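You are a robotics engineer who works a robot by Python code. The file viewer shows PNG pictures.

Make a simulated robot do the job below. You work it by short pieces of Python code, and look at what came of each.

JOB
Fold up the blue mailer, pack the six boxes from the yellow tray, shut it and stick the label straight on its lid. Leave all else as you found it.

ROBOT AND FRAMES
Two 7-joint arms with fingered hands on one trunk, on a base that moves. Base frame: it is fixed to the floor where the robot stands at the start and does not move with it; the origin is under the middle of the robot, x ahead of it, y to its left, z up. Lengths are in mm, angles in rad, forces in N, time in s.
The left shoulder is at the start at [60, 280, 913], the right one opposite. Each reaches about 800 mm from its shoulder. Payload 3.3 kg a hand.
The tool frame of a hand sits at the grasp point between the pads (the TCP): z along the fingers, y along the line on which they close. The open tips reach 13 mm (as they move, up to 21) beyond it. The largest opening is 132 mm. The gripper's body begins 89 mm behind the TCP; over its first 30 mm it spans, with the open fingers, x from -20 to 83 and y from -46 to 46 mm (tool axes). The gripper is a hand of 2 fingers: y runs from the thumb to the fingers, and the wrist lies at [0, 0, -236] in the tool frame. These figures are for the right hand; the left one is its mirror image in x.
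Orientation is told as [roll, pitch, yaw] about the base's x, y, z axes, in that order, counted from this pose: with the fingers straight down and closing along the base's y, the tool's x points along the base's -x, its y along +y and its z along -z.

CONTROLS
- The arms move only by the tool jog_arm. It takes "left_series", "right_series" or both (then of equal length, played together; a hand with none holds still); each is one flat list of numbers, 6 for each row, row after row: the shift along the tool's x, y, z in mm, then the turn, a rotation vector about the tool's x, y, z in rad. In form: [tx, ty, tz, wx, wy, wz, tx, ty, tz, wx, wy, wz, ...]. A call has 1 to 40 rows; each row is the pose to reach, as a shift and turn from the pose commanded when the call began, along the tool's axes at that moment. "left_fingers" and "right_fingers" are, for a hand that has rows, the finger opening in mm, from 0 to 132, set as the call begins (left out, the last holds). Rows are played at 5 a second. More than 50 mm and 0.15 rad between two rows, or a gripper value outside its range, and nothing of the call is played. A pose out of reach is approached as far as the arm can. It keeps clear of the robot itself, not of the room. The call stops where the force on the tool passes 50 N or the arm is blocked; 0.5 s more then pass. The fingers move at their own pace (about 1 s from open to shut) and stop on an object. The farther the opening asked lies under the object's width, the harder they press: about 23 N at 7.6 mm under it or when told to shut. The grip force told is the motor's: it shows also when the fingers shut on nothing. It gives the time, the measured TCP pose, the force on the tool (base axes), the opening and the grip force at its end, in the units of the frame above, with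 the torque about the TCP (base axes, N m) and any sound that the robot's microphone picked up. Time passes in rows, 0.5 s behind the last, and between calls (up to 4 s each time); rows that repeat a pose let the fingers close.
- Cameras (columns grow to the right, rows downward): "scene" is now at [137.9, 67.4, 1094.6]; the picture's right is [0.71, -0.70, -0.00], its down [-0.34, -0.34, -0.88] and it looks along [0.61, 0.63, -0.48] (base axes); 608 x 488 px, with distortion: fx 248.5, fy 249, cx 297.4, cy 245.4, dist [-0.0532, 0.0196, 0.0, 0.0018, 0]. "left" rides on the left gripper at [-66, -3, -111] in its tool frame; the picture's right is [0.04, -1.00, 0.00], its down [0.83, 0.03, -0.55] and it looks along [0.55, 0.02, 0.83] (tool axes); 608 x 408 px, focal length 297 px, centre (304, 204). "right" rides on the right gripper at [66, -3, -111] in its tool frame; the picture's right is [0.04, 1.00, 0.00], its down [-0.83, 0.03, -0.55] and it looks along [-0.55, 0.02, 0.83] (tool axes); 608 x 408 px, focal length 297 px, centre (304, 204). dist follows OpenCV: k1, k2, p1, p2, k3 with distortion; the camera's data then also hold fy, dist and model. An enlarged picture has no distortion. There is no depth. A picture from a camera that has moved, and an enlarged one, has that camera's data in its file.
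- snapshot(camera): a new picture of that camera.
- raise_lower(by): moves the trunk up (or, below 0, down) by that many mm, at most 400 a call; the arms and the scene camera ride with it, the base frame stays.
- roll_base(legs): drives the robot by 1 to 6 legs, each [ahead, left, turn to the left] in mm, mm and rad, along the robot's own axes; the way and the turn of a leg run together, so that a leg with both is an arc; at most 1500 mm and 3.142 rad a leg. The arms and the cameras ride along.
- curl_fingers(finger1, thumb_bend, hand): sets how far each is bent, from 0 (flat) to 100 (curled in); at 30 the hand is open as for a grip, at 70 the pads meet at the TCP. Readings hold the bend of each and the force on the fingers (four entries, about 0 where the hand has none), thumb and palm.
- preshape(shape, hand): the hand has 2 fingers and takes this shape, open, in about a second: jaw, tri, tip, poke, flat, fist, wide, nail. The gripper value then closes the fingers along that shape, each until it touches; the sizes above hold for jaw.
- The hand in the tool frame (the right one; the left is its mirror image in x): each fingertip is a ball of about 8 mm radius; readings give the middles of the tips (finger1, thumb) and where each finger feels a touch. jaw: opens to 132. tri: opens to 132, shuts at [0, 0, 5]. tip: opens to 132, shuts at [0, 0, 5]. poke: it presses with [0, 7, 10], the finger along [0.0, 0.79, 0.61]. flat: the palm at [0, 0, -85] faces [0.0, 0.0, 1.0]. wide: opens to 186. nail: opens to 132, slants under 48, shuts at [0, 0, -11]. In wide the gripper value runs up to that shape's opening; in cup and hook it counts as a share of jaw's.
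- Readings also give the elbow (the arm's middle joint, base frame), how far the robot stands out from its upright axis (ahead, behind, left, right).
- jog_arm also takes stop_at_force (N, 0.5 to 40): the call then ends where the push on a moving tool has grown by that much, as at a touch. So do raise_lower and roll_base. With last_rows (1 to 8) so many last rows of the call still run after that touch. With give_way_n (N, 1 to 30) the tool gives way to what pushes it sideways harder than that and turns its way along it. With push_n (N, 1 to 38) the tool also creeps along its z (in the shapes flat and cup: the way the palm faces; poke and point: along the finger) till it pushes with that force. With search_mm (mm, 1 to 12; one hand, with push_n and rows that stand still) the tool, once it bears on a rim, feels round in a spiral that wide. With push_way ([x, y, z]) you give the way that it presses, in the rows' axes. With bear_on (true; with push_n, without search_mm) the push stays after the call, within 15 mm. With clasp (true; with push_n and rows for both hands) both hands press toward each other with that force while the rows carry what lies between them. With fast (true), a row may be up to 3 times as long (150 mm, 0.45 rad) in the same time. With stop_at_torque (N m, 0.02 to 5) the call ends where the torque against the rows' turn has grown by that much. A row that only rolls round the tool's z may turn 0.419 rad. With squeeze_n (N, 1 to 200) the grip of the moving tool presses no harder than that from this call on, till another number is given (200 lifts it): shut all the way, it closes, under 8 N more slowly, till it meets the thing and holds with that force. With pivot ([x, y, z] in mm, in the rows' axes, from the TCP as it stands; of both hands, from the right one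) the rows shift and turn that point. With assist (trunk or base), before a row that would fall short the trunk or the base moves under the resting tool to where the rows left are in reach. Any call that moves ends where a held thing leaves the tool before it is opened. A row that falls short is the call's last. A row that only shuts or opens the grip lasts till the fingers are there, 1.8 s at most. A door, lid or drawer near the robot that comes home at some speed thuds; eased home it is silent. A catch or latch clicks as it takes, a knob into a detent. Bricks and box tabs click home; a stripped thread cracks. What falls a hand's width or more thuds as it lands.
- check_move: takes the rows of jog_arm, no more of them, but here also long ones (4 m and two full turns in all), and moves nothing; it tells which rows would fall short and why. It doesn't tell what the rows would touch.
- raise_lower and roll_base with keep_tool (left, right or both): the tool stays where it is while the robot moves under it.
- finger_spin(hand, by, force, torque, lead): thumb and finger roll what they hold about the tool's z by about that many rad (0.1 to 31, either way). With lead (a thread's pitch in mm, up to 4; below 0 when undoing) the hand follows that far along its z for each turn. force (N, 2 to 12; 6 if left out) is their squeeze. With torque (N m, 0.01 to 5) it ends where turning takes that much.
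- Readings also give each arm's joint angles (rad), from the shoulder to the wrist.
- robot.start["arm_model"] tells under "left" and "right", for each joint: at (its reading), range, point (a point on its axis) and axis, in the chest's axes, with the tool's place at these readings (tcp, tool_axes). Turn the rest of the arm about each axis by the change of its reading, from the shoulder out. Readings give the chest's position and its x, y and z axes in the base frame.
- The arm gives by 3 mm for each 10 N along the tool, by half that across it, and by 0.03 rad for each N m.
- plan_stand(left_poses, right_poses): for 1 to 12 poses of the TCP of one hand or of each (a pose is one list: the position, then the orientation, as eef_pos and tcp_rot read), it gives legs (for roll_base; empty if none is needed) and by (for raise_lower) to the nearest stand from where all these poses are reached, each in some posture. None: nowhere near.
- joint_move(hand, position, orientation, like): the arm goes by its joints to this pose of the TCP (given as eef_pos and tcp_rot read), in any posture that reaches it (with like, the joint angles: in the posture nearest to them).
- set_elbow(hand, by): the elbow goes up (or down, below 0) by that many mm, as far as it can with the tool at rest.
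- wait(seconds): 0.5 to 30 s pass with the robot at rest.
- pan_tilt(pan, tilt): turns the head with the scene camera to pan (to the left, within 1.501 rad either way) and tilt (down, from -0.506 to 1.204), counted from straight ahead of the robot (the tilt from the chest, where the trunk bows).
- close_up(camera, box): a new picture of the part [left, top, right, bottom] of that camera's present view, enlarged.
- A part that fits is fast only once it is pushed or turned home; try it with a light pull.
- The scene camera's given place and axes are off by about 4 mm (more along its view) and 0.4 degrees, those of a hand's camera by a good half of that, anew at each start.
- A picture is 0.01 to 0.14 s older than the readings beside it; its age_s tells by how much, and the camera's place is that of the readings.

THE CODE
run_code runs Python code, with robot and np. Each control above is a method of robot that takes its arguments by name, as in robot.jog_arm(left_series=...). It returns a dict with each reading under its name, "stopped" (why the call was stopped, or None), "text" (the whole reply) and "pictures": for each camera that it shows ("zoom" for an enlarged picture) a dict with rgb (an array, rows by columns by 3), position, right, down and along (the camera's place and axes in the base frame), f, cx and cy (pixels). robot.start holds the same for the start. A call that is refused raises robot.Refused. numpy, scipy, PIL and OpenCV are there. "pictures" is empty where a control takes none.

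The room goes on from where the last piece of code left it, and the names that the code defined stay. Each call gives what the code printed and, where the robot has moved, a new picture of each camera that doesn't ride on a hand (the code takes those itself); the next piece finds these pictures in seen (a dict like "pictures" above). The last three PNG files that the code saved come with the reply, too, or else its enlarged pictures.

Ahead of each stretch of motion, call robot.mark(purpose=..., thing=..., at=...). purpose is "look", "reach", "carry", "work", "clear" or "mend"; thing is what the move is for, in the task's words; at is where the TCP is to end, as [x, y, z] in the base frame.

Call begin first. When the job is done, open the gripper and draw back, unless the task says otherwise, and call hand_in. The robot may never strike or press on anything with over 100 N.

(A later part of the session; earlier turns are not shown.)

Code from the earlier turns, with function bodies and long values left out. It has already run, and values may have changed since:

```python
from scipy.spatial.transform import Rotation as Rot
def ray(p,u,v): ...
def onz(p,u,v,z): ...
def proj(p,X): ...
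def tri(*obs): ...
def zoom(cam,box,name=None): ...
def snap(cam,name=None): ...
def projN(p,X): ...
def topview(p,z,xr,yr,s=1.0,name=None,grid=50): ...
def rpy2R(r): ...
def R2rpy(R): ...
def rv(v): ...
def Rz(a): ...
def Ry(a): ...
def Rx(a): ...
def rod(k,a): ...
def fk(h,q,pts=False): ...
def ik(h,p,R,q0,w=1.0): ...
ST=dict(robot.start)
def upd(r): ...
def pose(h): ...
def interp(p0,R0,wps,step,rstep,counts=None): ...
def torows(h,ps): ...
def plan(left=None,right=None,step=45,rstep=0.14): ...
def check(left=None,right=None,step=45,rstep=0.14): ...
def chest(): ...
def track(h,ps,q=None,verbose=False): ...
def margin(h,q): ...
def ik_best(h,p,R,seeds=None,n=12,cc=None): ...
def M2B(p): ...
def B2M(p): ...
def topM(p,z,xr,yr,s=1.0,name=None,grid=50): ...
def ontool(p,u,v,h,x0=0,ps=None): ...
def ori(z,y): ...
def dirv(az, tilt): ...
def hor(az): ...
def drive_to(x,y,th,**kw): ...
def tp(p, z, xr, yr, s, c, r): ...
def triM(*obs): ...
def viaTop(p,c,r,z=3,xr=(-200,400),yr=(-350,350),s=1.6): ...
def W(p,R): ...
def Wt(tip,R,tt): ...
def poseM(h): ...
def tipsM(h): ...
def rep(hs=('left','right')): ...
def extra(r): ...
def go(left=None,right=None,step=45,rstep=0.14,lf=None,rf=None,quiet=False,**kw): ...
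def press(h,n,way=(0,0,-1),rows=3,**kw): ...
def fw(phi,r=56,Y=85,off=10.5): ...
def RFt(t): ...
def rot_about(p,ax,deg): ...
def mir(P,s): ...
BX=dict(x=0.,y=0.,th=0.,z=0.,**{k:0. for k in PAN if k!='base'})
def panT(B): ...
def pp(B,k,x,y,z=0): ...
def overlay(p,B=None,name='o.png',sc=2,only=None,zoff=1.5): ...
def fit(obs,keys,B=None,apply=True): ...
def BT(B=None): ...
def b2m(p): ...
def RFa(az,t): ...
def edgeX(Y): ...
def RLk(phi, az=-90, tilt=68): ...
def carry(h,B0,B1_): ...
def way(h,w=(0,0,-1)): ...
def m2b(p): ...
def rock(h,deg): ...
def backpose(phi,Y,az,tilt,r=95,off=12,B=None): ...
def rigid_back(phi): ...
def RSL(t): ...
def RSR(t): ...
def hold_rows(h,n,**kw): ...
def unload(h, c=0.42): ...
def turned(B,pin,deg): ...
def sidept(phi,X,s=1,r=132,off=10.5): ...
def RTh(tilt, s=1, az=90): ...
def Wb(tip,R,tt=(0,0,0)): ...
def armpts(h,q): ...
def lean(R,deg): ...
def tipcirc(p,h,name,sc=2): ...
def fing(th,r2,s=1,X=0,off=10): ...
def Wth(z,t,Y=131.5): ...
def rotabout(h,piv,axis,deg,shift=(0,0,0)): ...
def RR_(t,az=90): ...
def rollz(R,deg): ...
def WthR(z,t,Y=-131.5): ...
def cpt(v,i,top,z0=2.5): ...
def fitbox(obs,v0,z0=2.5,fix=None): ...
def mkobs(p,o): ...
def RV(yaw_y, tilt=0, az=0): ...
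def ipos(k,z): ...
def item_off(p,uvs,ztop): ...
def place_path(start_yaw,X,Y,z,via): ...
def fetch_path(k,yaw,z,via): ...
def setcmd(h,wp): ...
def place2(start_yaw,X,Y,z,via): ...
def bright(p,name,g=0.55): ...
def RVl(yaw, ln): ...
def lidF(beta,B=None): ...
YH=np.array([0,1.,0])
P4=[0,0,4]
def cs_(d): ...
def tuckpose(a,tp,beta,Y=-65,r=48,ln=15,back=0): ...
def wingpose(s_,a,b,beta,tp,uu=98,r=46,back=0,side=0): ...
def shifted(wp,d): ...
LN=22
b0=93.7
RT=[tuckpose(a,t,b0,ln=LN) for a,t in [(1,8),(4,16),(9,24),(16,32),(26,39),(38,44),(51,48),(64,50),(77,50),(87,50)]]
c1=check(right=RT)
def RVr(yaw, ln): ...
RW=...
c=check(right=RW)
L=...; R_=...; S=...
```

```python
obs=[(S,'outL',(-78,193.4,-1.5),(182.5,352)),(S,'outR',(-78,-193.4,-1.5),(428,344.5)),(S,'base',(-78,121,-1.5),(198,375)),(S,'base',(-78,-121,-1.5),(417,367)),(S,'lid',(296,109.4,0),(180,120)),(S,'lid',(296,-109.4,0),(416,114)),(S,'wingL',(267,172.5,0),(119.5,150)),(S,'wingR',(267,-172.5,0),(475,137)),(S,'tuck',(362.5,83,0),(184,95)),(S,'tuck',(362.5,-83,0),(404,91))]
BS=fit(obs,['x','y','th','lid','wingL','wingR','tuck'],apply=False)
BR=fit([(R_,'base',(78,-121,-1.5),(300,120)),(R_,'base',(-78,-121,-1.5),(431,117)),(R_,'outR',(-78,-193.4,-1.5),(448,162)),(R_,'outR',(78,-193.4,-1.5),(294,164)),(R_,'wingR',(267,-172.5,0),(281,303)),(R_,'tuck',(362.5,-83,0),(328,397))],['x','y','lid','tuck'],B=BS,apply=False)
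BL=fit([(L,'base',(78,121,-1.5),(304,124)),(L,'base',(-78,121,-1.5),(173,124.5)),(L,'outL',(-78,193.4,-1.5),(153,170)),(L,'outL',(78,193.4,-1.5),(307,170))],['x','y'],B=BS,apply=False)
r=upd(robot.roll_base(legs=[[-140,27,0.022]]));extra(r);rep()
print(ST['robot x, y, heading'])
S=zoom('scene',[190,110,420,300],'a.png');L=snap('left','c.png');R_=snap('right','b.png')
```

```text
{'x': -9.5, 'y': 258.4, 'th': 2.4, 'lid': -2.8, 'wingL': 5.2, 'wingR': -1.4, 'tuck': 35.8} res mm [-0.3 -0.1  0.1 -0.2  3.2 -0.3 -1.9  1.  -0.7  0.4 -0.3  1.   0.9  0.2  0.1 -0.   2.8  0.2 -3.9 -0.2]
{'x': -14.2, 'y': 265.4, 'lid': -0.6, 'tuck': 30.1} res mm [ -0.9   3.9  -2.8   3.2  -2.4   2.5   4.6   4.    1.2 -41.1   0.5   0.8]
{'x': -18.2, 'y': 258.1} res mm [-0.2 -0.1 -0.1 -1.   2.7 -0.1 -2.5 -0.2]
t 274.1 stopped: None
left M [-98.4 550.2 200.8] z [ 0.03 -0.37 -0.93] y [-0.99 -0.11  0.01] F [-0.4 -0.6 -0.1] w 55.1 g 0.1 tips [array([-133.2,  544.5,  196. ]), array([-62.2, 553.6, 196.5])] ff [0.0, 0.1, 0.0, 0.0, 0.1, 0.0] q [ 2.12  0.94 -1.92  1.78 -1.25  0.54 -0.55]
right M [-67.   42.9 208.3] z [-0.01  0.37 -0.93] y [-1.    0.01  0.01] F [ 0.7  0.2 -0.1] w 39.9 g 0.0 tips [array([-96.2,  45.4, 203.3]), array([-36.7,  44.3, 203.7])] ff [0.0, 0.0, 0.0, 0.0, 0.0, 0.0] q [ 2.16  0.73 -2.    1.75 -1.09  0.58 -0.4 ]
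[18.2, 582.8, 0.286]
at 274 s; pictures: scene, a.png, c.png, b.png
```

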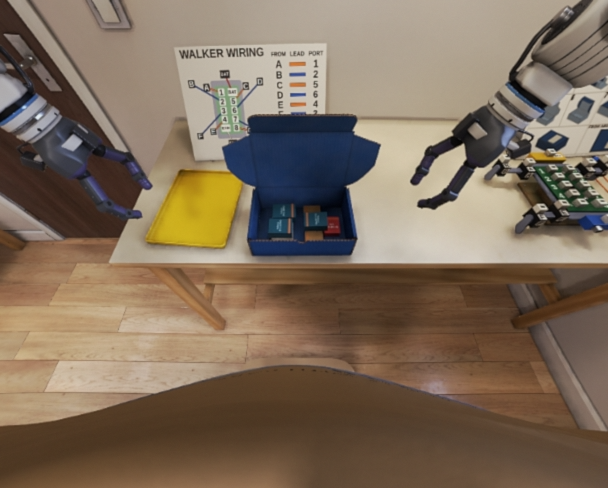

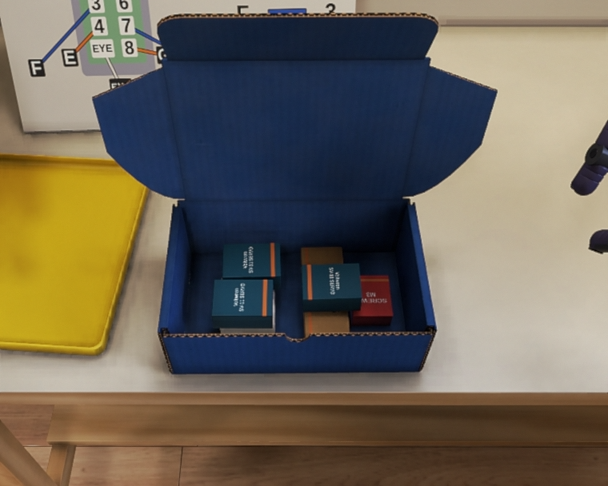

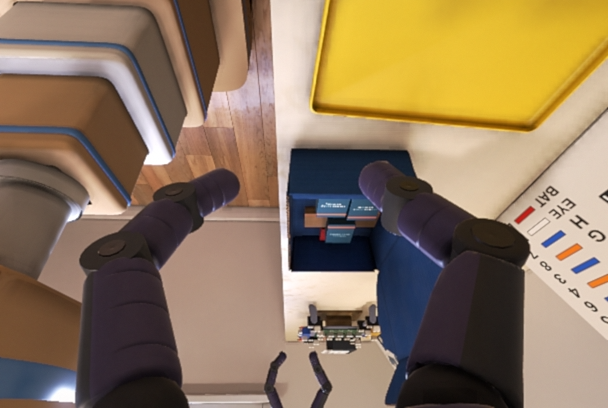

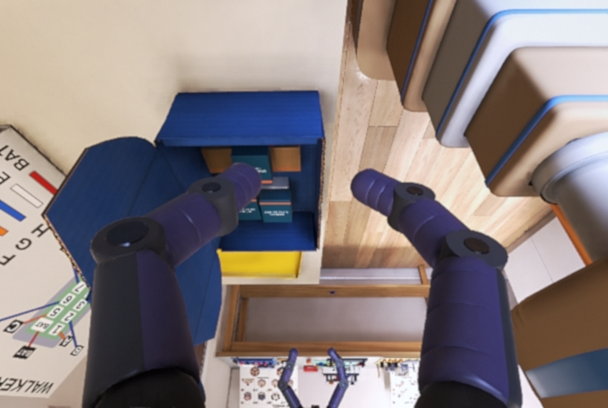

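```python
obs=[(S,'outL',(-78,193.4,-1.5),(157,332)),(S,'outR',(-78,-193.4,-1.5),(436.5,329)),(S,'base',(-78,122,-1.5),(170,374)),(S,'base',(-78,-122,-1.5),(420,372)),(S,'lid',(296,109.4,0),(163,61)),(S,'lid',(296,-109.4,0),(430,58)),(S,'wingL',(267,172.5,0),(92,98)),(S,'wingR',(267,-172.5,0),(496.5,91)),(S,'wingL',(213,172.5,0),(106,152)),(S,'wingR',(213,-172.5,0),(481,146))]
BS=fit(obs,['x','y','th','lid','wingL','wingR'],B=BS,apply=False)
BR=fit([(R_,'base',(78,-122.5,-1.5),(177,93)),(R_,'base',(-78,-122.5,-1.5),(318,91)),(R_,'outR',(-78,-194.5,-1.5),(323.5,138)),(R_,'outR',(78,-194.5,-1.5),(156,140)),(R_,'wingR',(267,-172.5,0),(42,215)),(R_,'wingR',(213,-172.5,0),(84,149))],['x','y','lid'],B=BS,apply=False)
BL=fit([(L,'base',(78,122.5,-1.5),(409,150)),(L,'base',(-78,122.5,-1.5),(291.5,149)),(L,'outL',(-78,194.5,-1.5),(288,191))],['x','y'],B=BS,apply=False)
overlay(S,BS,name='a.png');overlay(R_,BR,name='b.png')
```

```text
{'x': -9.9, 'y': 258.7, 'th': 2.4, 'lid': -3.1, 'wingL': 6.0, 'wingR': 0.4} res mm [-0.6 -0.4  0.4  0.3  0.1 -0.   0.9 -0.1 -0.9 -0.6 -0.9  0.6  0.4 -0.1 -0.1  0.4  0.9  0.2 -0.3 -0.2]
{'x': -13.3, 'y': 261.9, 'lid': -6.6} res mm [-0.4 -0.3  0.1 -0.3 -2.9  0.1  1.5  0.  -1.7 -1.5  3.5 -0.2]
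{'x': -17.2, 'y': 256.4} res mm [-0.1 -0.5 -1.4 -2.2  1.5  3.2]
at 274 s; pictures: a.png, b.png
```

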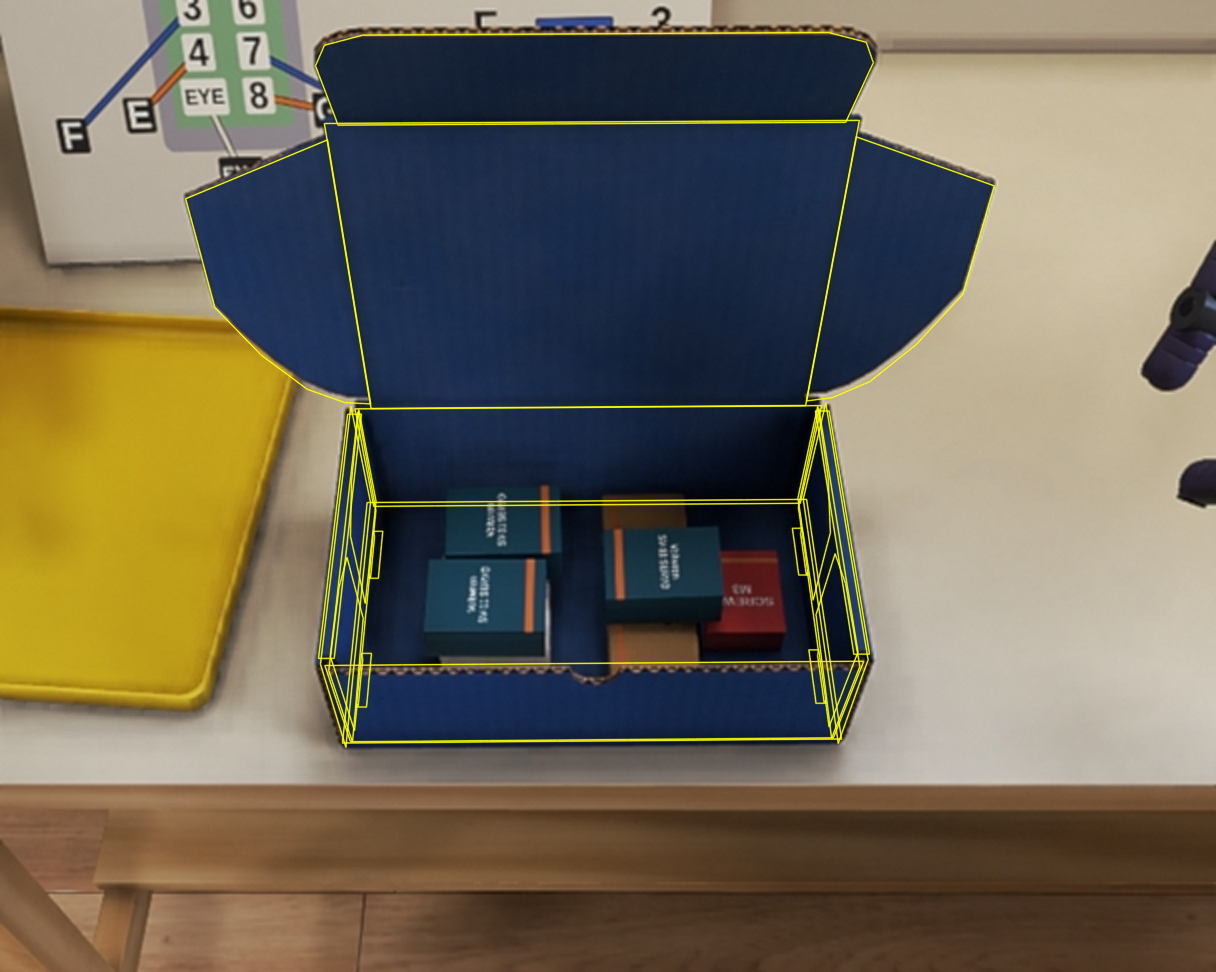

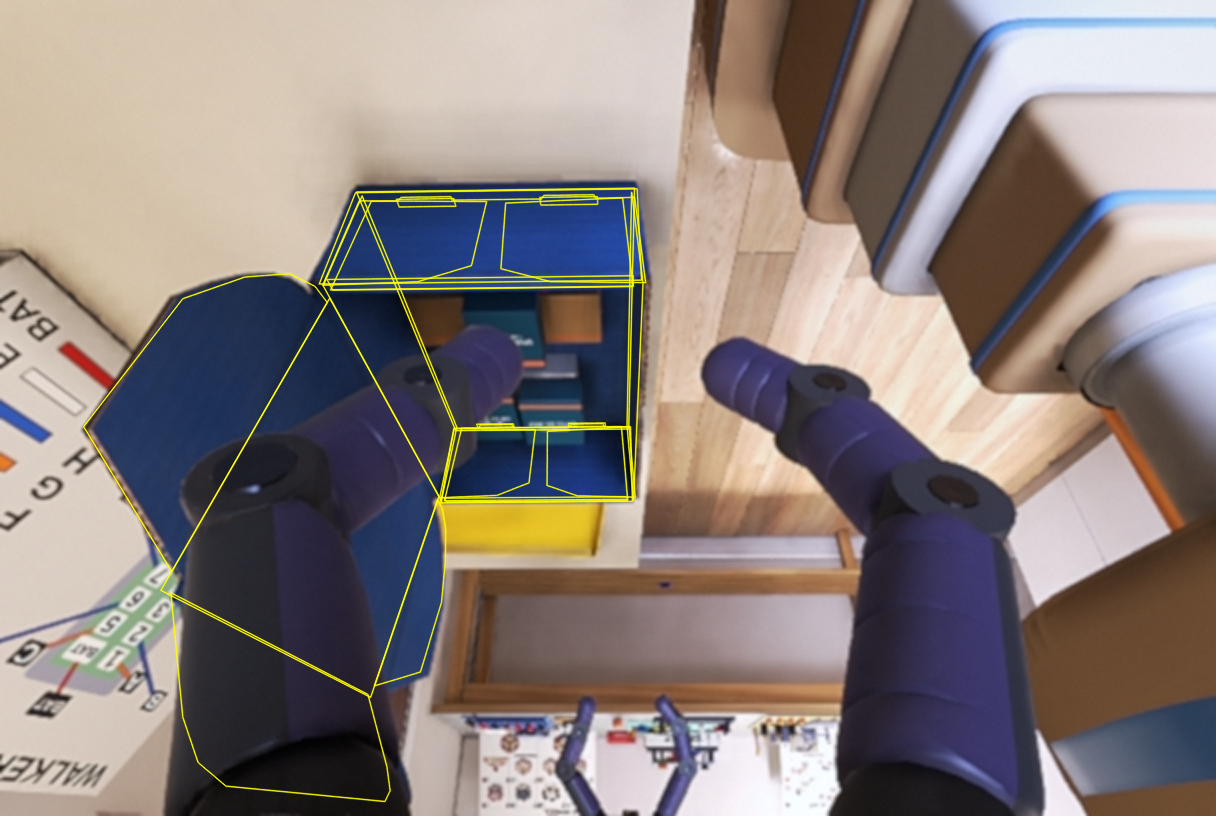

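```python
BX.update(x=-13.3,y=259.2,th=2.4,lid=-3.1,wingL=6,wingR=0.4,tuck=34);Rb,tb=BT();b0=94.8
def both(f): return {'left':f(1),'right':f(-1)}
a0={1:6,-1:0.5}
AP=both(lambda s:[wingpose(s,a0[s],12,b0,27,back=14,side=58),wingpose(s,a0[s],12,b0,27,back=5,side=22),wingpose(s,a0[s],12,b0,27)])
FD=both(lambda s:[wingpose(s,max(a,a0[s]+1),b,b0,27) for a,b in [(3,20),(8,28),(16,37),(26,46),(38,54),(52,62),(66,68),(80,73),(93,76)]])
LO=both(lambda s:[wingpose(s,94,76,be,t) for be,t in [(86,26),(78,25),(70,24),(62,22),(54,20)]])
c=check(left=AP['left']+FD['left']+LO['left'],right=AP['right']+FD['right']+LO['right'])
for h in ('left','right'):
    q=np.array(ST[h+'_joint angles'])
    for w_ in [AP[h][0],AP[h][-1],FD[h][4],FD[h][-1],LO[h][1],LO[h][3],LO[h][-1]]:
        q,e=track(h,[w_],q);print(h,q.round(2),round(e,1),armpts(h,q)[3:6].tolist())
```

```text
check 22 rows: every row is in reach
left fingertips at the last pose, as now bent (base frame): [[433.0, 770.0, 942.0], [426.0, 839.0, 953.0]]
right fingertips at the last pose, as now bent (base frame): [[477.0, 623.0, 943.0], [504.0, 573.0, 951.0]]
left [ 1.95  0.27 -2.35  0.79 -0.83  1.06 -0.47] 0.0 [[-166.0, 348.0, 466.0], [29.0, 306.0, 447.0], [77.0, 326.0, 399.0]]
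left [ 1.9   0.17 -2.25  0.79 -0.84  0.97 -0.37] 0.0 [[-159.0, 317.0, 457.0], [28.0, 250.0, 436.0], [77.0, 262.0, 386.0]]
left [ 2.    0.37 -2.    1.46 -0.94  0.25  0.59] 0.0 [[-178.0, 369.0, 486.0], [-47.0, 221.0, 454.0], [-11.0, 210.0, 394.0]]
left [ 2.01  0.17 -1.94  1.5  -1.11  0.09  1.13] 0.0 [[-171.0, 313.0, 495.0], [-78.0, 140.0, 460.0], [-46.0, 133.0, 397.0]]
left [ 2.    0.2  -1.97  1.92 -1.12 -0.37  1.46] 0.0 [[-170.0, 320.0, 492.0], [-147.0, 135.0, 420.0], [-128.0, 131.0, 352.0]]
left [ 1.95  0.01 -2.09  2.11 -1.31 -0.75  1.89] 0.0 [[-163.0, 268.0, 473.0], [-204.0, 108.0, 360.0], [-190.0, 128.0, 294.0]]
left [ 1.92 -0.19 -2.25  2.13 -1.45 -0.86  2.25] 0.0 [[-170.0, 211.0, 460.0], [-235.0, 88.0, 317.0], [-213.0, 126.0, 261.0]]
right [ 1.94  0.25 -2.49  0.73 -0.64  1.18 -0.37] 0.0 [[-171.0, -327.0, 461.0], [26.0, -305.0, 438.0], [81.0, -326.0, 399.0]]
right [ 1.91  0.16 -2.39  0.76 -0.66  1.07 -0.28] 0.0 [[-165.0, -299.0, 456.0], [27.0, -250.0, 429.0], [82.0, -262.0, 386.0]]
right [ 2.07  0.36 -2.16  1.48 -0.81  0.32  0.6 ] 0.0 [[-192.0, -353.0, 500.0], [-51.0, -220.0, 452.0], [-11.0, -210.0, 394.0]]
right [ 2.09  0.19 -2.07  1.55 -0.99  0.15  1.15] 0.0 [[-185.0, -302.0, 510.0], [-82.0, -139.0, 458.0], [-47.0, -133.0, 397.0]]
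right [ 2.09  0.22 -2.09  1.96 -0.99 -0.34  1.43] 0.0 [[-186.0, -310.0, 509.0], [-149.0, -136.0, 420.0], [-128.0, -131.0, 352.0]]
right [ 2.02  0.04 -2.19  2.15 -1.17 -0.76  1.84] 0.0 [[-174.0, -260.0, 490.0], [-202.0, -110.0, 361.0], [-190.0, -128.0, 294.0]]
right [ 1.95 -0.15 -2.3   2.17 -1.38 -0.91  2.2 ] 0.0 [[-173.0, -208.0, 466.0], [-231.0, -88.0, 318.0], [-213.0, -126.0, 261.0]]
at 274 s; pictures: scene
```

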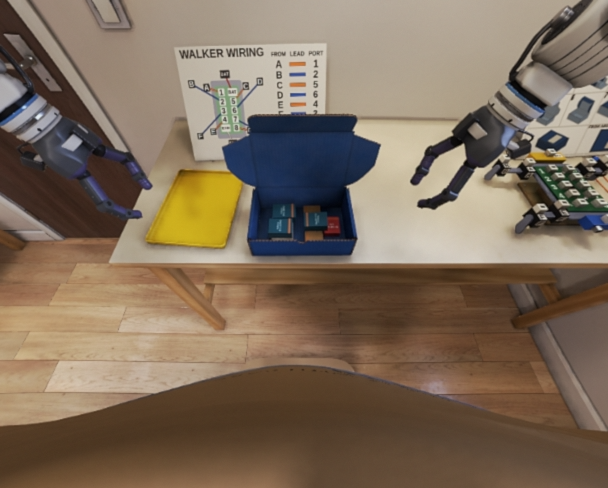

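```python
robot.mark(purpose='reach',thing='wings of the blue mailer',at=[float(x) for x in AP['right'][-1][0]])
r=go(left=AP['left'],right=AP['right'],lf=32,rf=32)
L=snap('left');R_=snap('right');overlay(L,name='a.png',zoff=0,only=['wingL','lid','tuck','outL']);overlay(R_,name='b.png',zoff=0,only=['wingR','lid','tuck','outR'])
```

```text
| left joints allow a turn about the tool's z of: [2.967, -3.84]
   | right joints allow a turn about the tool's z of: [3.665, -2.967]
t 276.5 stopped: None
left M [ 59.8 420.4 179.1] z [ 0.04 -0.44 -0.89] y [-0.96 -0.25  0.08] F [-0.3 -0.   0.3] w 32.0 g 0.0 tips [array([ 37.7, 412.7, 176.6]), array([ 83.4, 424.3, 172.9])] ff [0.1, 0.0, 0.0, 0.1, 0.1, 0.0] q [ 1.86  0.14 -2.09  0.66 -1.11  0.91 -0.6 ]
right M [ 74.2 105.1 175.8] z [ 0.01  0.44 -0.9 ] y [-0.98  0.17  0.08] F [-0.5 -0.5  0.7] w 30.3 g 0.0 tips [array([ 51.7, 111.5, 173.7]), array([ 98.4, 103.4, 169.4])] ff [0.1, 0.0, 0.1, 0.0, 0.0, 0.0] q [ 1.88  0.15 -2.23  0.66 -0.98  1.01 -0.56]
at 276 s; pictures: scene, a.png, b.png
```

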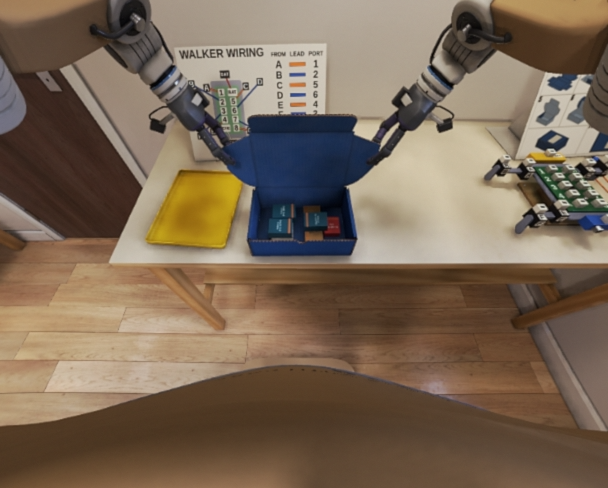

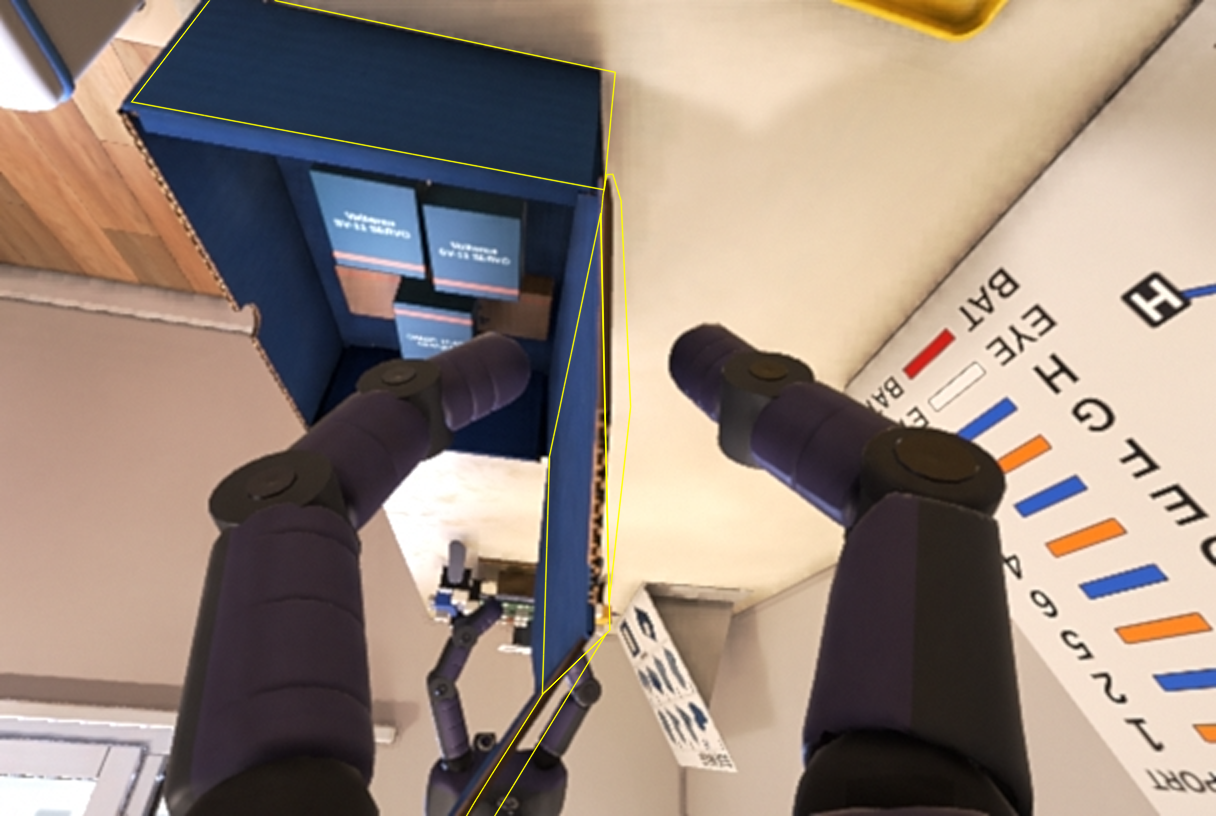

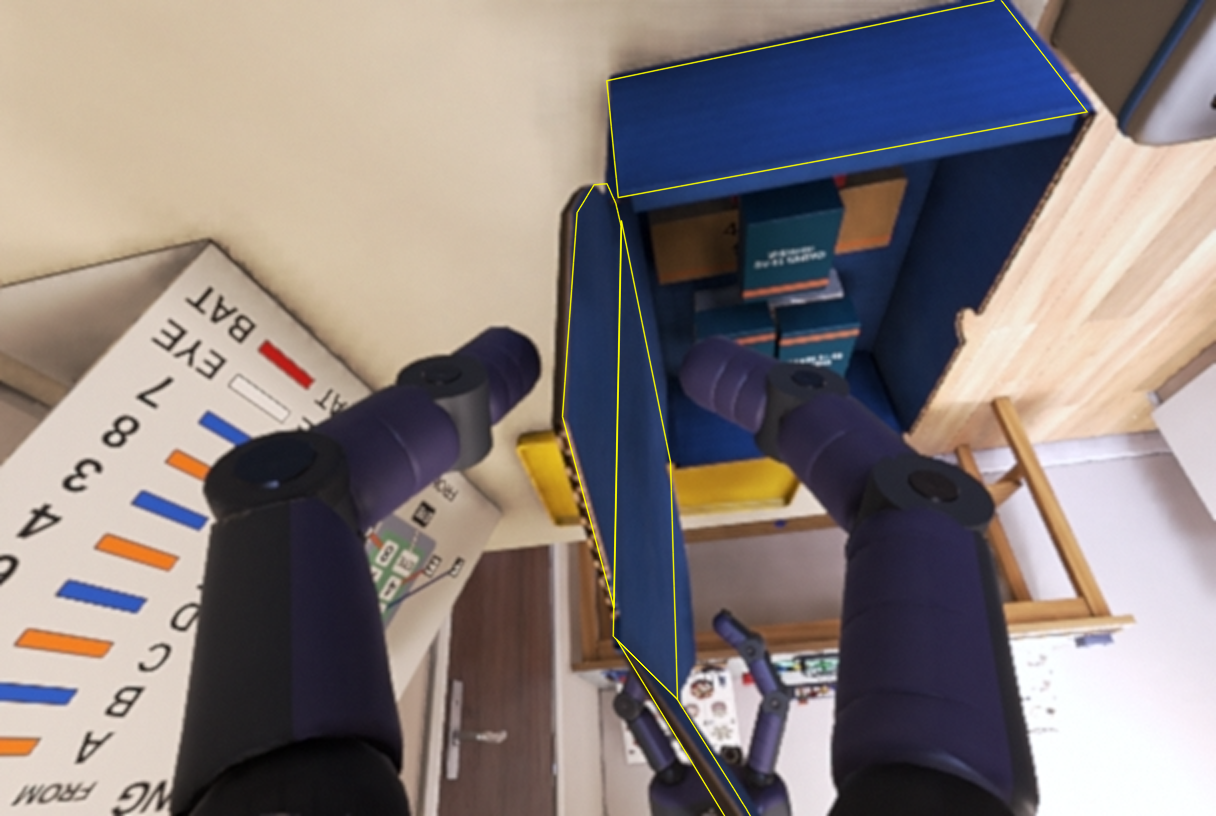

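```python
for h in AP: print(h,(np.array(ST[h+'_eef_pos'])-AP[h][-1][0]).round(1))
FD=both(lambda s:[wingpose(s,max(a,a0[s]+1),b,b0,27) for a,b in [(3,19),(9,27),(17,36),(27,45),(39,54),(52,62),(66,70),(80,77),(93,82)]])
robot.mark(purpose='work',thing='wings of the blue mailer',at=[float(x) for x in FD['right'][-1][0]])
r=go(left=[AP['left'][-1]]*3,right=[AP['right'][-1]]*3,lf=0,rf=0,squeeze_n=15)
if min(ST['left_grip_force'],ST['right_grip_force'])<11:
    r=upd(robot.jog_arm(left_series=[0]*6,right_series=[0]*6));extra(r);rep()
for h in AP: print(h,(np.array(ST[h+'_eef_pos'])-AP[h][-1][0]).round(1))
if min(ST['left_finger forces'][0],ST['right_finger forces'][0])>8:
    r=go(left=FD['left'],right=FD['right'])
S=zoom('scene',[190,110,420,300],'a.png');L=snap('left','c.png');R_=snap('right','b.png')
```

```text
left [-2.4  0.5  4.4]
right [-5.  -2.   1.5]
   | left_mean force: [0.15, 0.07, 0.15]
   | right_mean force: [0.17, 0.32, 0.13]
   | right_touch: [-, [0.9, -2.1, 5.3]]
   | left joints allow a turn about the tool's z of: [2.967, -3.84]
   | right joints allow a turn about the tool's z of: [3.665, -2.967]
t 277.5 stopped: None
left M [ 62.9 419.4 174.4] z [ 0.04 -0.44 -0.89] y [-0.97 -0.25  0.08] F [ 0.1 -0.9 -1.1] w 9.5 g 0.0 tips [array([ 49.7, 413.1, 171.7]), array([ 73.8, 419.4, 168.6])] ff [0.1, 0.0, 0.0, 0.0, 0.0, 0.1] q [ 1.85  0.14 -2.1   0.65 -1.09  0.92 -0.6 ]
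right M [ 80.3 105.4 173.8] z [-0.    0.45 -0.89] y [-0.98  0.16  0.08] F [1.5 0.1 0.7] w 2.6 g 0.1 tips [array([ 68.6, 109.5, 170.2]), array([ 89.1, 106.7, 168.3])] ff [0.0, 0.1, 0.0, 0.0, 0.7, 0.0] q [ 1.86  0.11 -2.3   0.59 -0.93  1.09 -0.53]
   | left_mean force: [-0.08, 0.27, 0.23]
   | left_touch: [[0.8, 4.3, 3.5], [-1.4, 1.0, 4.0]]
   | right_mean force: [0.02, 0.1, -0.06]
   | right_touch: [[-1.2, 3.0, 5.5], [1.0, 0.5, 4.0]]
   | left joints allow a turn about the tool's z of: [2.967, -3.84]
   | right joints allow a turn about the tool's z of: [3.665, -2.967]
t 278.4 stopped: None
left M [ 62.9 419.2 174. ] z [ 0.04 -0.44 -0.89] y [-0.97 -0.25  0.08] F [-0.1  0.1  0.4] w 0.4 g 14.8 tips [array([ 54.3, 414.9, 171.3]), array([ 68. , 419.4, 169.6])] ff [12.9, 0.0, 0.0, 0.0, 13.0, 0.0] q [ 1.85  0.14 -2.1   0.65 -1.09  0.92 -0.6 ]
right M [ 80.2 105.5 173.4] z [-0.    0.45 -0.89] y [-0.98  0.16  0.09] F [-0.9 -0.4 -0.2] w 0.0 g 15.0 tips [array([ 72. , 109.1, 169.6]), array([ 85.5, 105.9, 169. ])] ff [13.7, 0.0, 0.0, 0.1, 13.5, 0.0] q [ 1.86  0.11 -2.3   0.59 -0.93  1.09 -0.53]
left [ 0.9  0.1 -0.7]
right [ 0.7 -0.1 -0.9]
   | left_touch: [[-0.6, 2.4, 4.6], [1.0, 0.1, 4.9]]
   | right_touch: [[0.9, 3.1, 4.7], [-0.6, -0.7, 5.7]]
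   | left joints allow a turn about the tool's z of: [4.538, -1.92]
   | right joints allow a turn about the tool's z of: [1.92, -4.538]
t 281.2 stopped: None
left M [ 19.3 369.4 177.8] z [ 0.37 -0.04 -0.93] y [-0.1  -1.    0.01] F [1.1 2.6 0.2] w 0.7 g 15.1 tips [array([ 19.8, 361.9, 174.6]), array([ 20.6, 374.6, 173.7])] ff [13.4, 0.0, 0.0, 0.1, 16.6, 0.1] q [ 1.96  0.15 -1.82  1.48 -1.26  0.02  1.21]
right M [ 29.6 152.4 178.2] z [ 0.37  0.08 -0.92] y [-0.17  0.98  0.01] F [-0.9 -3.2 -1.7] w 0.0 g 15.1 tips [array([ 29.3, 159.4, 174.5]), array([ 32.8, 147.2, 173.2])] ff [12.8, 0.0, 0.1, 0.0, 16.3, 0.0] q [ 1.95  0.21 -1.81  1.5  -1.26  0.    1.17]
at 281 s; pictures: scene, a.png, c.png, b.png
```

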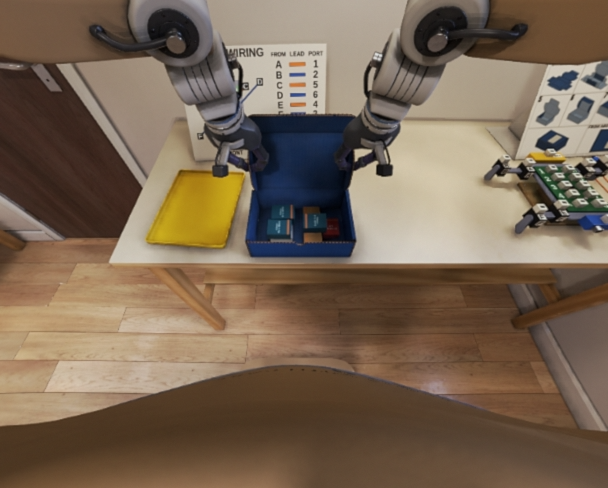

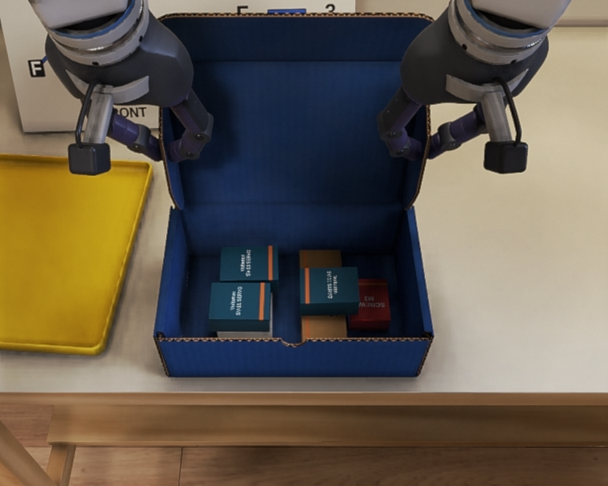

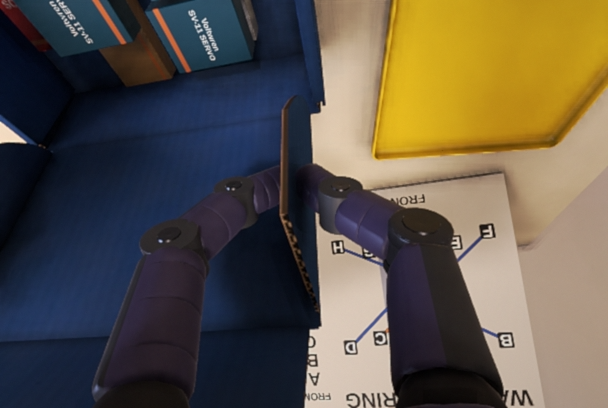

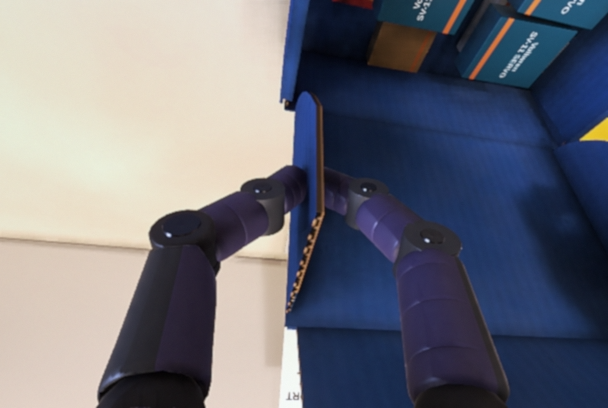

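```python
B_=dict(BX,wingL=92,wingR=92)
BS=fit([(S,'outL',(-78,193.4,-1.5),(153.5,335)),(S,'outR',(-78,-193.4,-1.5),(434.5,332.5)),(S,'base',(-78,122,-1.5),(166.5,377)),(S,'base',(-78,-122,-1.5),(418,376.5))],['x','y','th'],B=B_,apply=False)
B_.update(x=BS['x']-3.4,y=BS['y']+0.5,th=BS['th'])
BL=fit([(L,'wingL',(267,172.5,0),(283.5,214)),(L,'wingL',(289,110,0),(316,311)),(L,'wingL',(213,172.5,0),(285.5,112)),(L,'outL',(78,194,-1.5),(325,104))],['x','y','lid','wingL'],B=B_,apply=False)
BR=fit([(R_,'wingR',(267,-172.5,0),(321.5,213)),(R_,'wingR',(289,-110,0),(289,310)),(R_,'wingR',(213,-172.5,0),(319,108)),(R_,'outR',(78,-194,-1.5),(280,101))],['x','y','lid','wingR'],B=B_,apply=False)
overlay(L,BL,name='a.png',zoff=0,only=['wingL','lid','tuck','outL','inL']);overlay(R_,BR,name='b.png',zoff=0,only=['wingR','lid','tuck','outR','inR'])
```

```text
{'x': -13.8, 'y': 260.9, 'th': 2.2} res mm [-0.7 -0.1 -0.2  0.8  0.4  0.1  0.5 -0.8]
{'x': -18.1, 'y': 255.5, 'lid': -4.7, 'wingL': 92.0} res mm [ 0.3  1.4  0.  -2.  -0.3 -1.2  0.   0.9]
{'x': -19.4, 'y': 260.6, 'lid': -4.9, 'wingR': 92.1} res mm [-0.4  1.1  0.1 -2.3  0.4 -0.8 -0.1  0.8]
at 281 s; pictures: a.png, b.png
```

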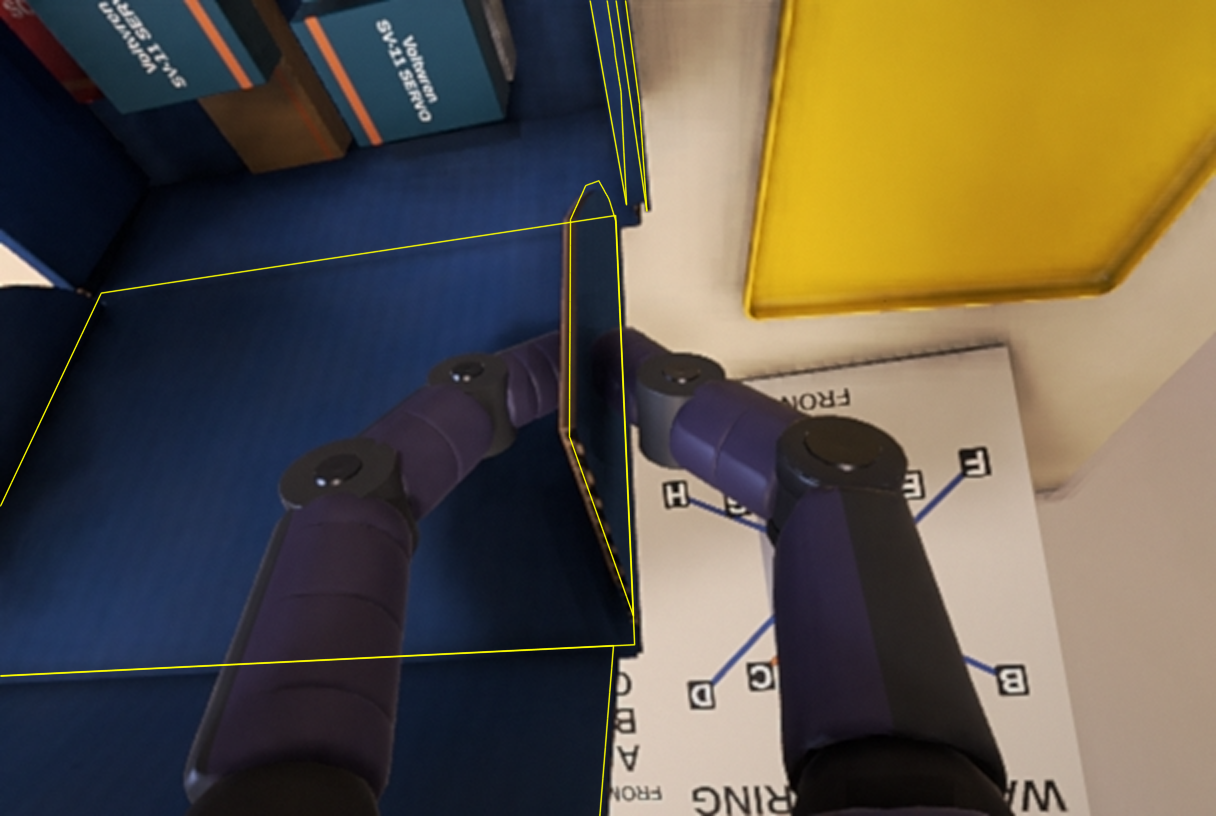

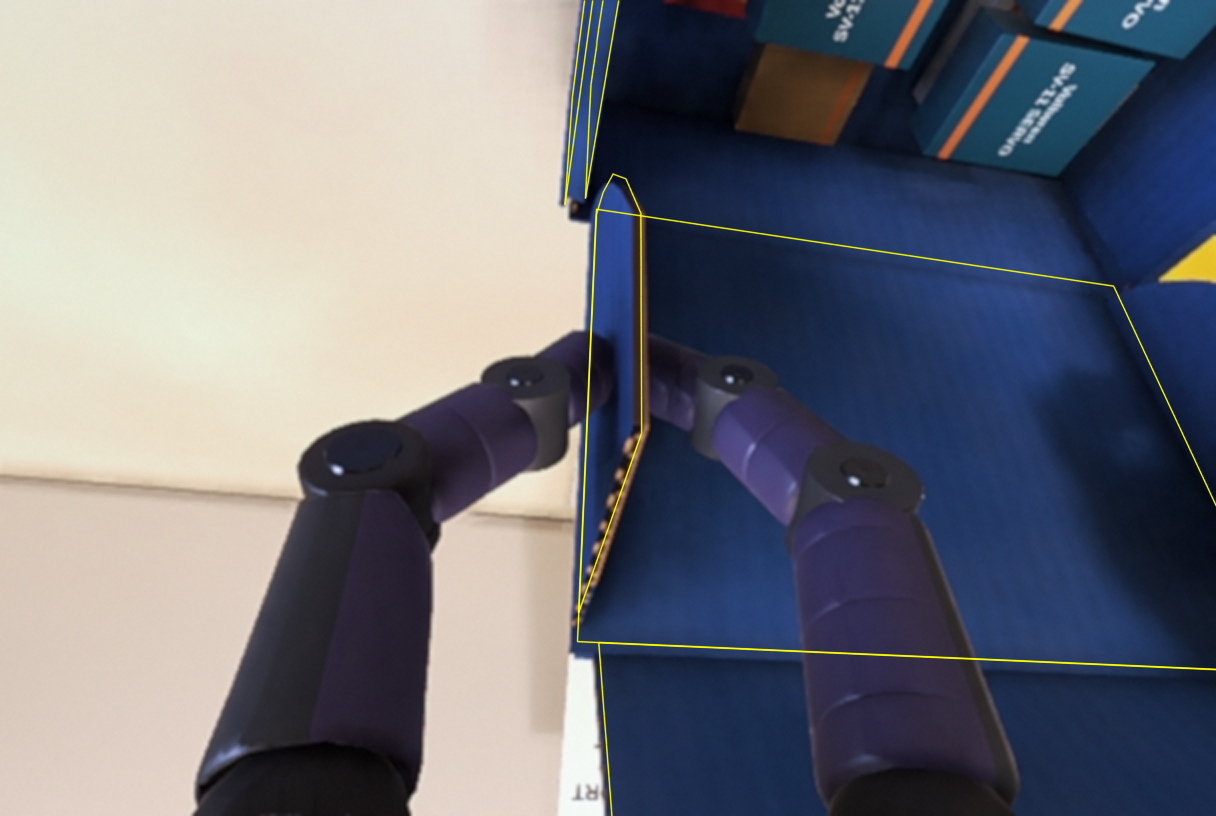

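```python
BX.update(x=-18.3,y=260.4,th=2.3,lid=-4.8,wingL=92,wingR=92);Rb,tb=BT()
Hh=b2m(lidF(90)[0]);b1=180-BX['back']-BX['lid']
def swing(h,s,deg,lag,comp,inw):
    p,R=poseM(h);tip=p+R@P4
    Q=rod(Rb[:,1],np.radians(-deg));v=tip-Hh;vy=Rb[:,1]*(v@Rb[:,1]);vr=v-vy
    tip2=Hh+vy-s*inw*Rb[:,1]+Q@(vr*(1-comp/np.linalg.norm(vr)))
    return Wt(tip2,rod(Rb[:,1],np.radians(-(deg-lag)))@R,P4)
steps=[(7,1,1,0.7),(14,2,1.5,1.2),(21,3,1.8,1.2),(28,4,2,1.2),(35,5.5,2,1.2),(42,7,2,1.2)]
LO={h:[swing(h,s,*a) for a in steps] for h,s in (('left',1),('right',-1))}
print(b1,m2b(B2M(LO['left'][-1][0])).round(1))
c=check(left=LO['left'],right=LO['right'])
if 'short' not in c['text']:
    robot.mark(purpose='work',thing='lid of the blue mailer',at=[float(x) for x in LO['right'][-1][0]])
    r=go(left=LO['left'],right=LO['right'])
    S=zoom('scene',[190,110,420,300],'a.png');L=snap('left','c.png');R_=snap('right','b.png')
```

```text
96.5 [-16.7 106.2 125.8]
check 6 rows: every row is in reach
left fingertips at the last pose, as now bent (base frame): [[432.0, 795.0, 943.0], [430.0, 808.0, 944.0]]
right fingertips at the last pose, as now bent (base frame): [[490.0, 608.0, 946.0], [496.0, 595.0, 946.0]]
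   | left_touch: [[-0.7, 4.1, 3.4], [1.5, -0.7, 5.5]]
   | right_touch: [[0.4, 3.2, 4.1], [-1.7, -0.8, 4.7]]
   | left joints allow a turn about the tool's z of: [0.0, -0.524]
   | right joints allow a turn about the tool's z of: [0.524, -0.873]
t 283.1 stopped: None
left M [-41.  366.7 125.4] z [ 0.84 -0.03 -0.55] y [-0.08 -0.99 -0.07] F [-0.9  2.9  3.8] w 0.5 g 14.8 tips [array([-38.7, 359.2, 122.9]), array([-37.6, 371.9, 122.8])] ff [14.1, 0.0, 0.0, 0.0, 17.3, 0.0] q [ 1.94 -0.27 -2.29  2.13 -1.48 -0.83  2.47]
right M [-31.1 153.  129.9] z [ 0.83  0.1  -0.55] y [-0.16  0.99 -0.06] F [-0.3 -4.   0.2] w 0.0 g 14.9 tips [array([-28. , 161.5, 127.2]), array([-27.1, 147.3, 128.2])] ff [14.1, 0.1, 0.1, 0.0, 17.7, 0.1] q [ 1.95 -0.21 -2.32  2.18 -1.44 -0.89  2.44]
at 283 s; pictures: scene, a.png, c.png, b.png
```

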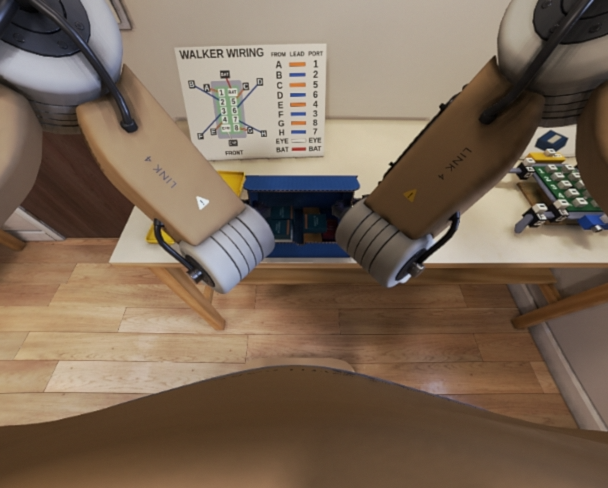

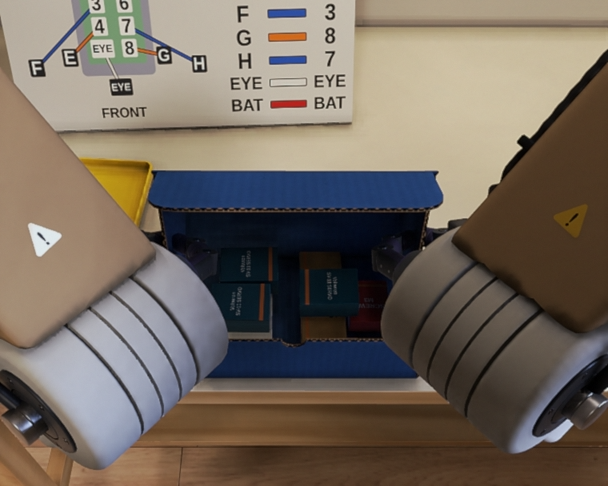

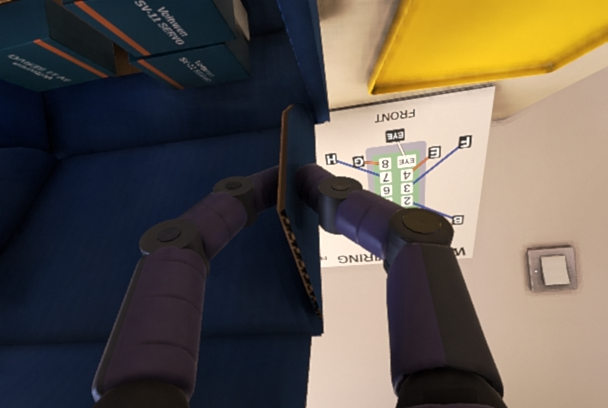

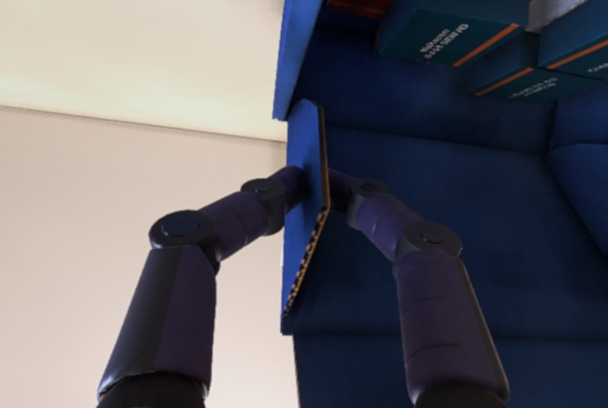

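```python
B_=dict(BX,lid=37)
BL=fit([(L,'wingL',(267,172.5,0),(282,211)),(L,'wingL',(289,110,0),(318,314)),(L,'wingL',(213,172.5,0),(286,110)),(L,'outL',(78,194,-1.5),(329,121))],['x','y','lid','wingL'],B=B_,apply=False)
BR=fit([(R_,'wingR',(267,-172.5,0),(327,206)),(R_,'wingR',(289,-110,0),(286,313)),(R_,'wingR',(213,-172.5,0),(320,106)),(R_,'outR',(78,-194,-1.5),(273,119))],['x','y','lid','wingR'],B=B_,apply=False)
BS=fit([(S,'lid',(296,109.4,-1.5),(152,171)),(S,'lid',(296,-109.4,-1.5),(437,172)),(S,'tuck',(362.5,83,0),(163,209)),(S,'tuck',(362.5,-83,0),(425,210))],['y','lid','tuck'],B=dict(B_,x=BX['x']+3.4),apply=False)
from scipy.spatial.transform import Slerp
def slerpR(R0,R1,f): return Slerp([0,1],Rot.from_matrix([R0,R1]))(f).as_matrix()
TK=[0,-17.5,5]
def lidpt(beta,uu=112,Y=-55,off=10): H,u,w=lidF(beta);return H+uu*u-off*w+Y*YH
def tuckpt(beta,a,r,Y=60,off=10):
    H,u,w=lidF(beta);c,s=cs_(a);return H+148*u+r*(c*u+s*w)+off*(s*u-c*w)+Y*YH
pR,RR=poseM('right');tR=m2b(pR+RR@P4);Rl=RR_(18);print('right tip',tR.round(1))
RU=[Wb(tR+[-3,0,0],RR,P4),Wb(tR+[-42,-2,3],RR,P4),Wb([-62,-178,142],slerpR(RR,Rl,0.3),P4),Wb([-22,-188,200],slerpR(RR,Rl,0.75),P4),Wb([35,-125,212],Rl,P4),Wb(lidpt(54.5,off=26,Y=-65),Rl,TK),Wb(lidpt(54.5,off=15),Rl,TK)]
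check(right=RU)
pL,RL_=poseM('left');tL=m2b(pL+RL_@P4);Rk=Rb@ori(dirv(-25,42),hor(-115));print('left tip',tL.round(1))
LU=[Wb(tL+[-3,0,0],RL_,P4),Wb(tL+[-42,2,4],slerpR(RL_,Rk,0.15),P4),Wb([-90,108,175],slerpR(RL_,Rk,0.6),P4),Wb([-90,85,232],Rk,P4),Wb(tuckpt(54.5,34,54,off=22),Rk,TK)]
LT=[Wb(tuckpt(be,a,r),Rk,TK) for be,a,r in [(53,36,54),(52,50,52),(51,65,50),(50,80,48),(49,95,47),(47,110,46),(41,111,45),(35,111,44)]]
LV=[Wb(tuckpt(be,a,r),Rk,TK) for be,a,r in [(29,111,43),(24,110,39),(20,108,34)]]
check(left=LU+LT+LV)
```

```text
{'x': -17.8, 'y': 254.7, 'lid': 37.1, 'wingL': 93.3} res mm [-0.2 -0.8 -0.4  1.4  0.2  0.6  0.6  1.2]
{'x': -20.5, 'y': 261.1, 'lid': 36.5, 'wingR': 95.7} res mm [-0.3 -0.4 -0.2 -0.1  0.3  0.4  0.4 -0.8]
{'y': 261.2, 'lid': 38.2, 'tuck': 31.2} res mm [-0.5  1.7 -1.1 -0.3  7.3 -0.  -5.6 -1.6]
right tip [ -13.7 -106.5  127.7]
check 14 rows: right hand would fall short: row 2 (row 2: the arm would meet the robot's body; short by 33.0 mm and 0.0 rad; another posture of the arm reaches the last pose; with assist the robot looks for a place from which the rows are in reach)
right fingertips at the last pose, as now bent (base frame): [[509.0, 685.0, 999.0], [513.0, 672.0, 996.0]]
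left tip [-15.1 106.8 123.2]
check 19 rows: left hand would fall short: row 2, 3 (row 2: the arm would meet the robot's body; short by 41.0 mm and 0.052 rad; another posture of the arm reaches the last pose; with assist the robot looks for a place from which the rows are in reach)
left fingertips at the last pose, as now bent (base frame): [[386.0, 717.0, 910.0], [388.0, 730.0, 910.0]]
at 283 s; pictures: scene
```

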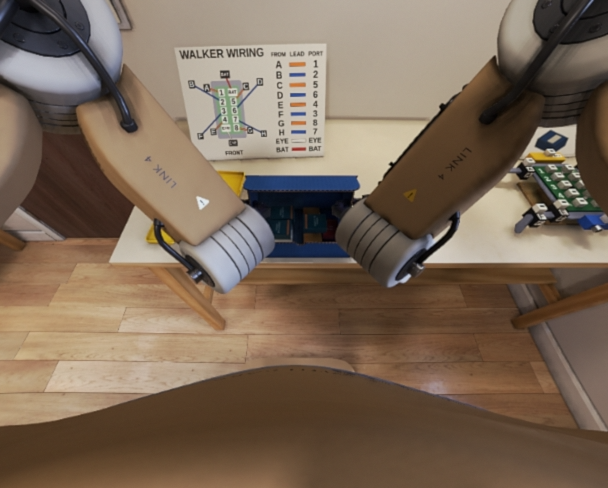

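```python
BX.update(x=-19.0,y=260.3,lid=37.0,tuck=32);Rb,tb=BT()
tR=m2b(pR+RR@P4);tL=m2b(pL+RL_@P4)
RoR=Rb@ori(dirv(34,51),hor(124));RoL=Rb@ori(dirv(-34,51),hor(-124))
RU=[Wb(tR+[-2,0,0],slerpR(RR,RoR,0.15),P4),Wb([-47,-109,129],RoR,P4),Wb([-52,-165,138],slerpR(RoR,Rl,0.25),P4),Wb([-18,-178,200],slerpR(RoR,Rl,0.7),P4),Wb([35,-120,212],Rl,P4),Wb(lidpt(54.5,off=26,Y=-65),Rl,TK),Wb(lidpt(54.5,off=15),Rl,TK)]
check(right=RU)
Rk=Rb@ori(dirv(-30,40),hor(-120))
LU=[Wb(tL+[-2,0,0],slerpR(RL_,RoL,0.15),P4),Wb([-48,110,126],RoL,P4),Wb([-52,152,140],slerpR(RoL,Rk,0.4),P4),Wb([-58,150,228],Rk,P4),Wb([-62,95,242],Rk,P4),Wb(tuckpt(54.5,32,54,off=20,Y=68),Rk,TK)]
LT=[Wb(tuckpt(be,a,r,Y=68),Rk,TK) for be,a,r in [(53,36,54),(52,50,52),(51,65,50),(50,80,48),(49,95,47),(47,110,46),(41,111,45),(35,111,44)]]
LV=[Wb(tuckpt(be,a,r,Y=68),Rk,TK) for be,a,r in [(29,111,43),(24,110,39),(20,108,34)]]
check(left=LU+LT+LV)
```

```text
check 16 rows: every row is in reach
right fingertips at the last pose, as now bent (base frame): [[508.0, 684.0, 999.0], [512.0, 671.0, 996.0]]
check 21 rows: every row is in reach
left fingertips at the last pose, as now bent (base frame): [[381.0, 725.0, 910.0], [384.0, 738.0, 911.0]]
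at 283 s; pictures: scene
```

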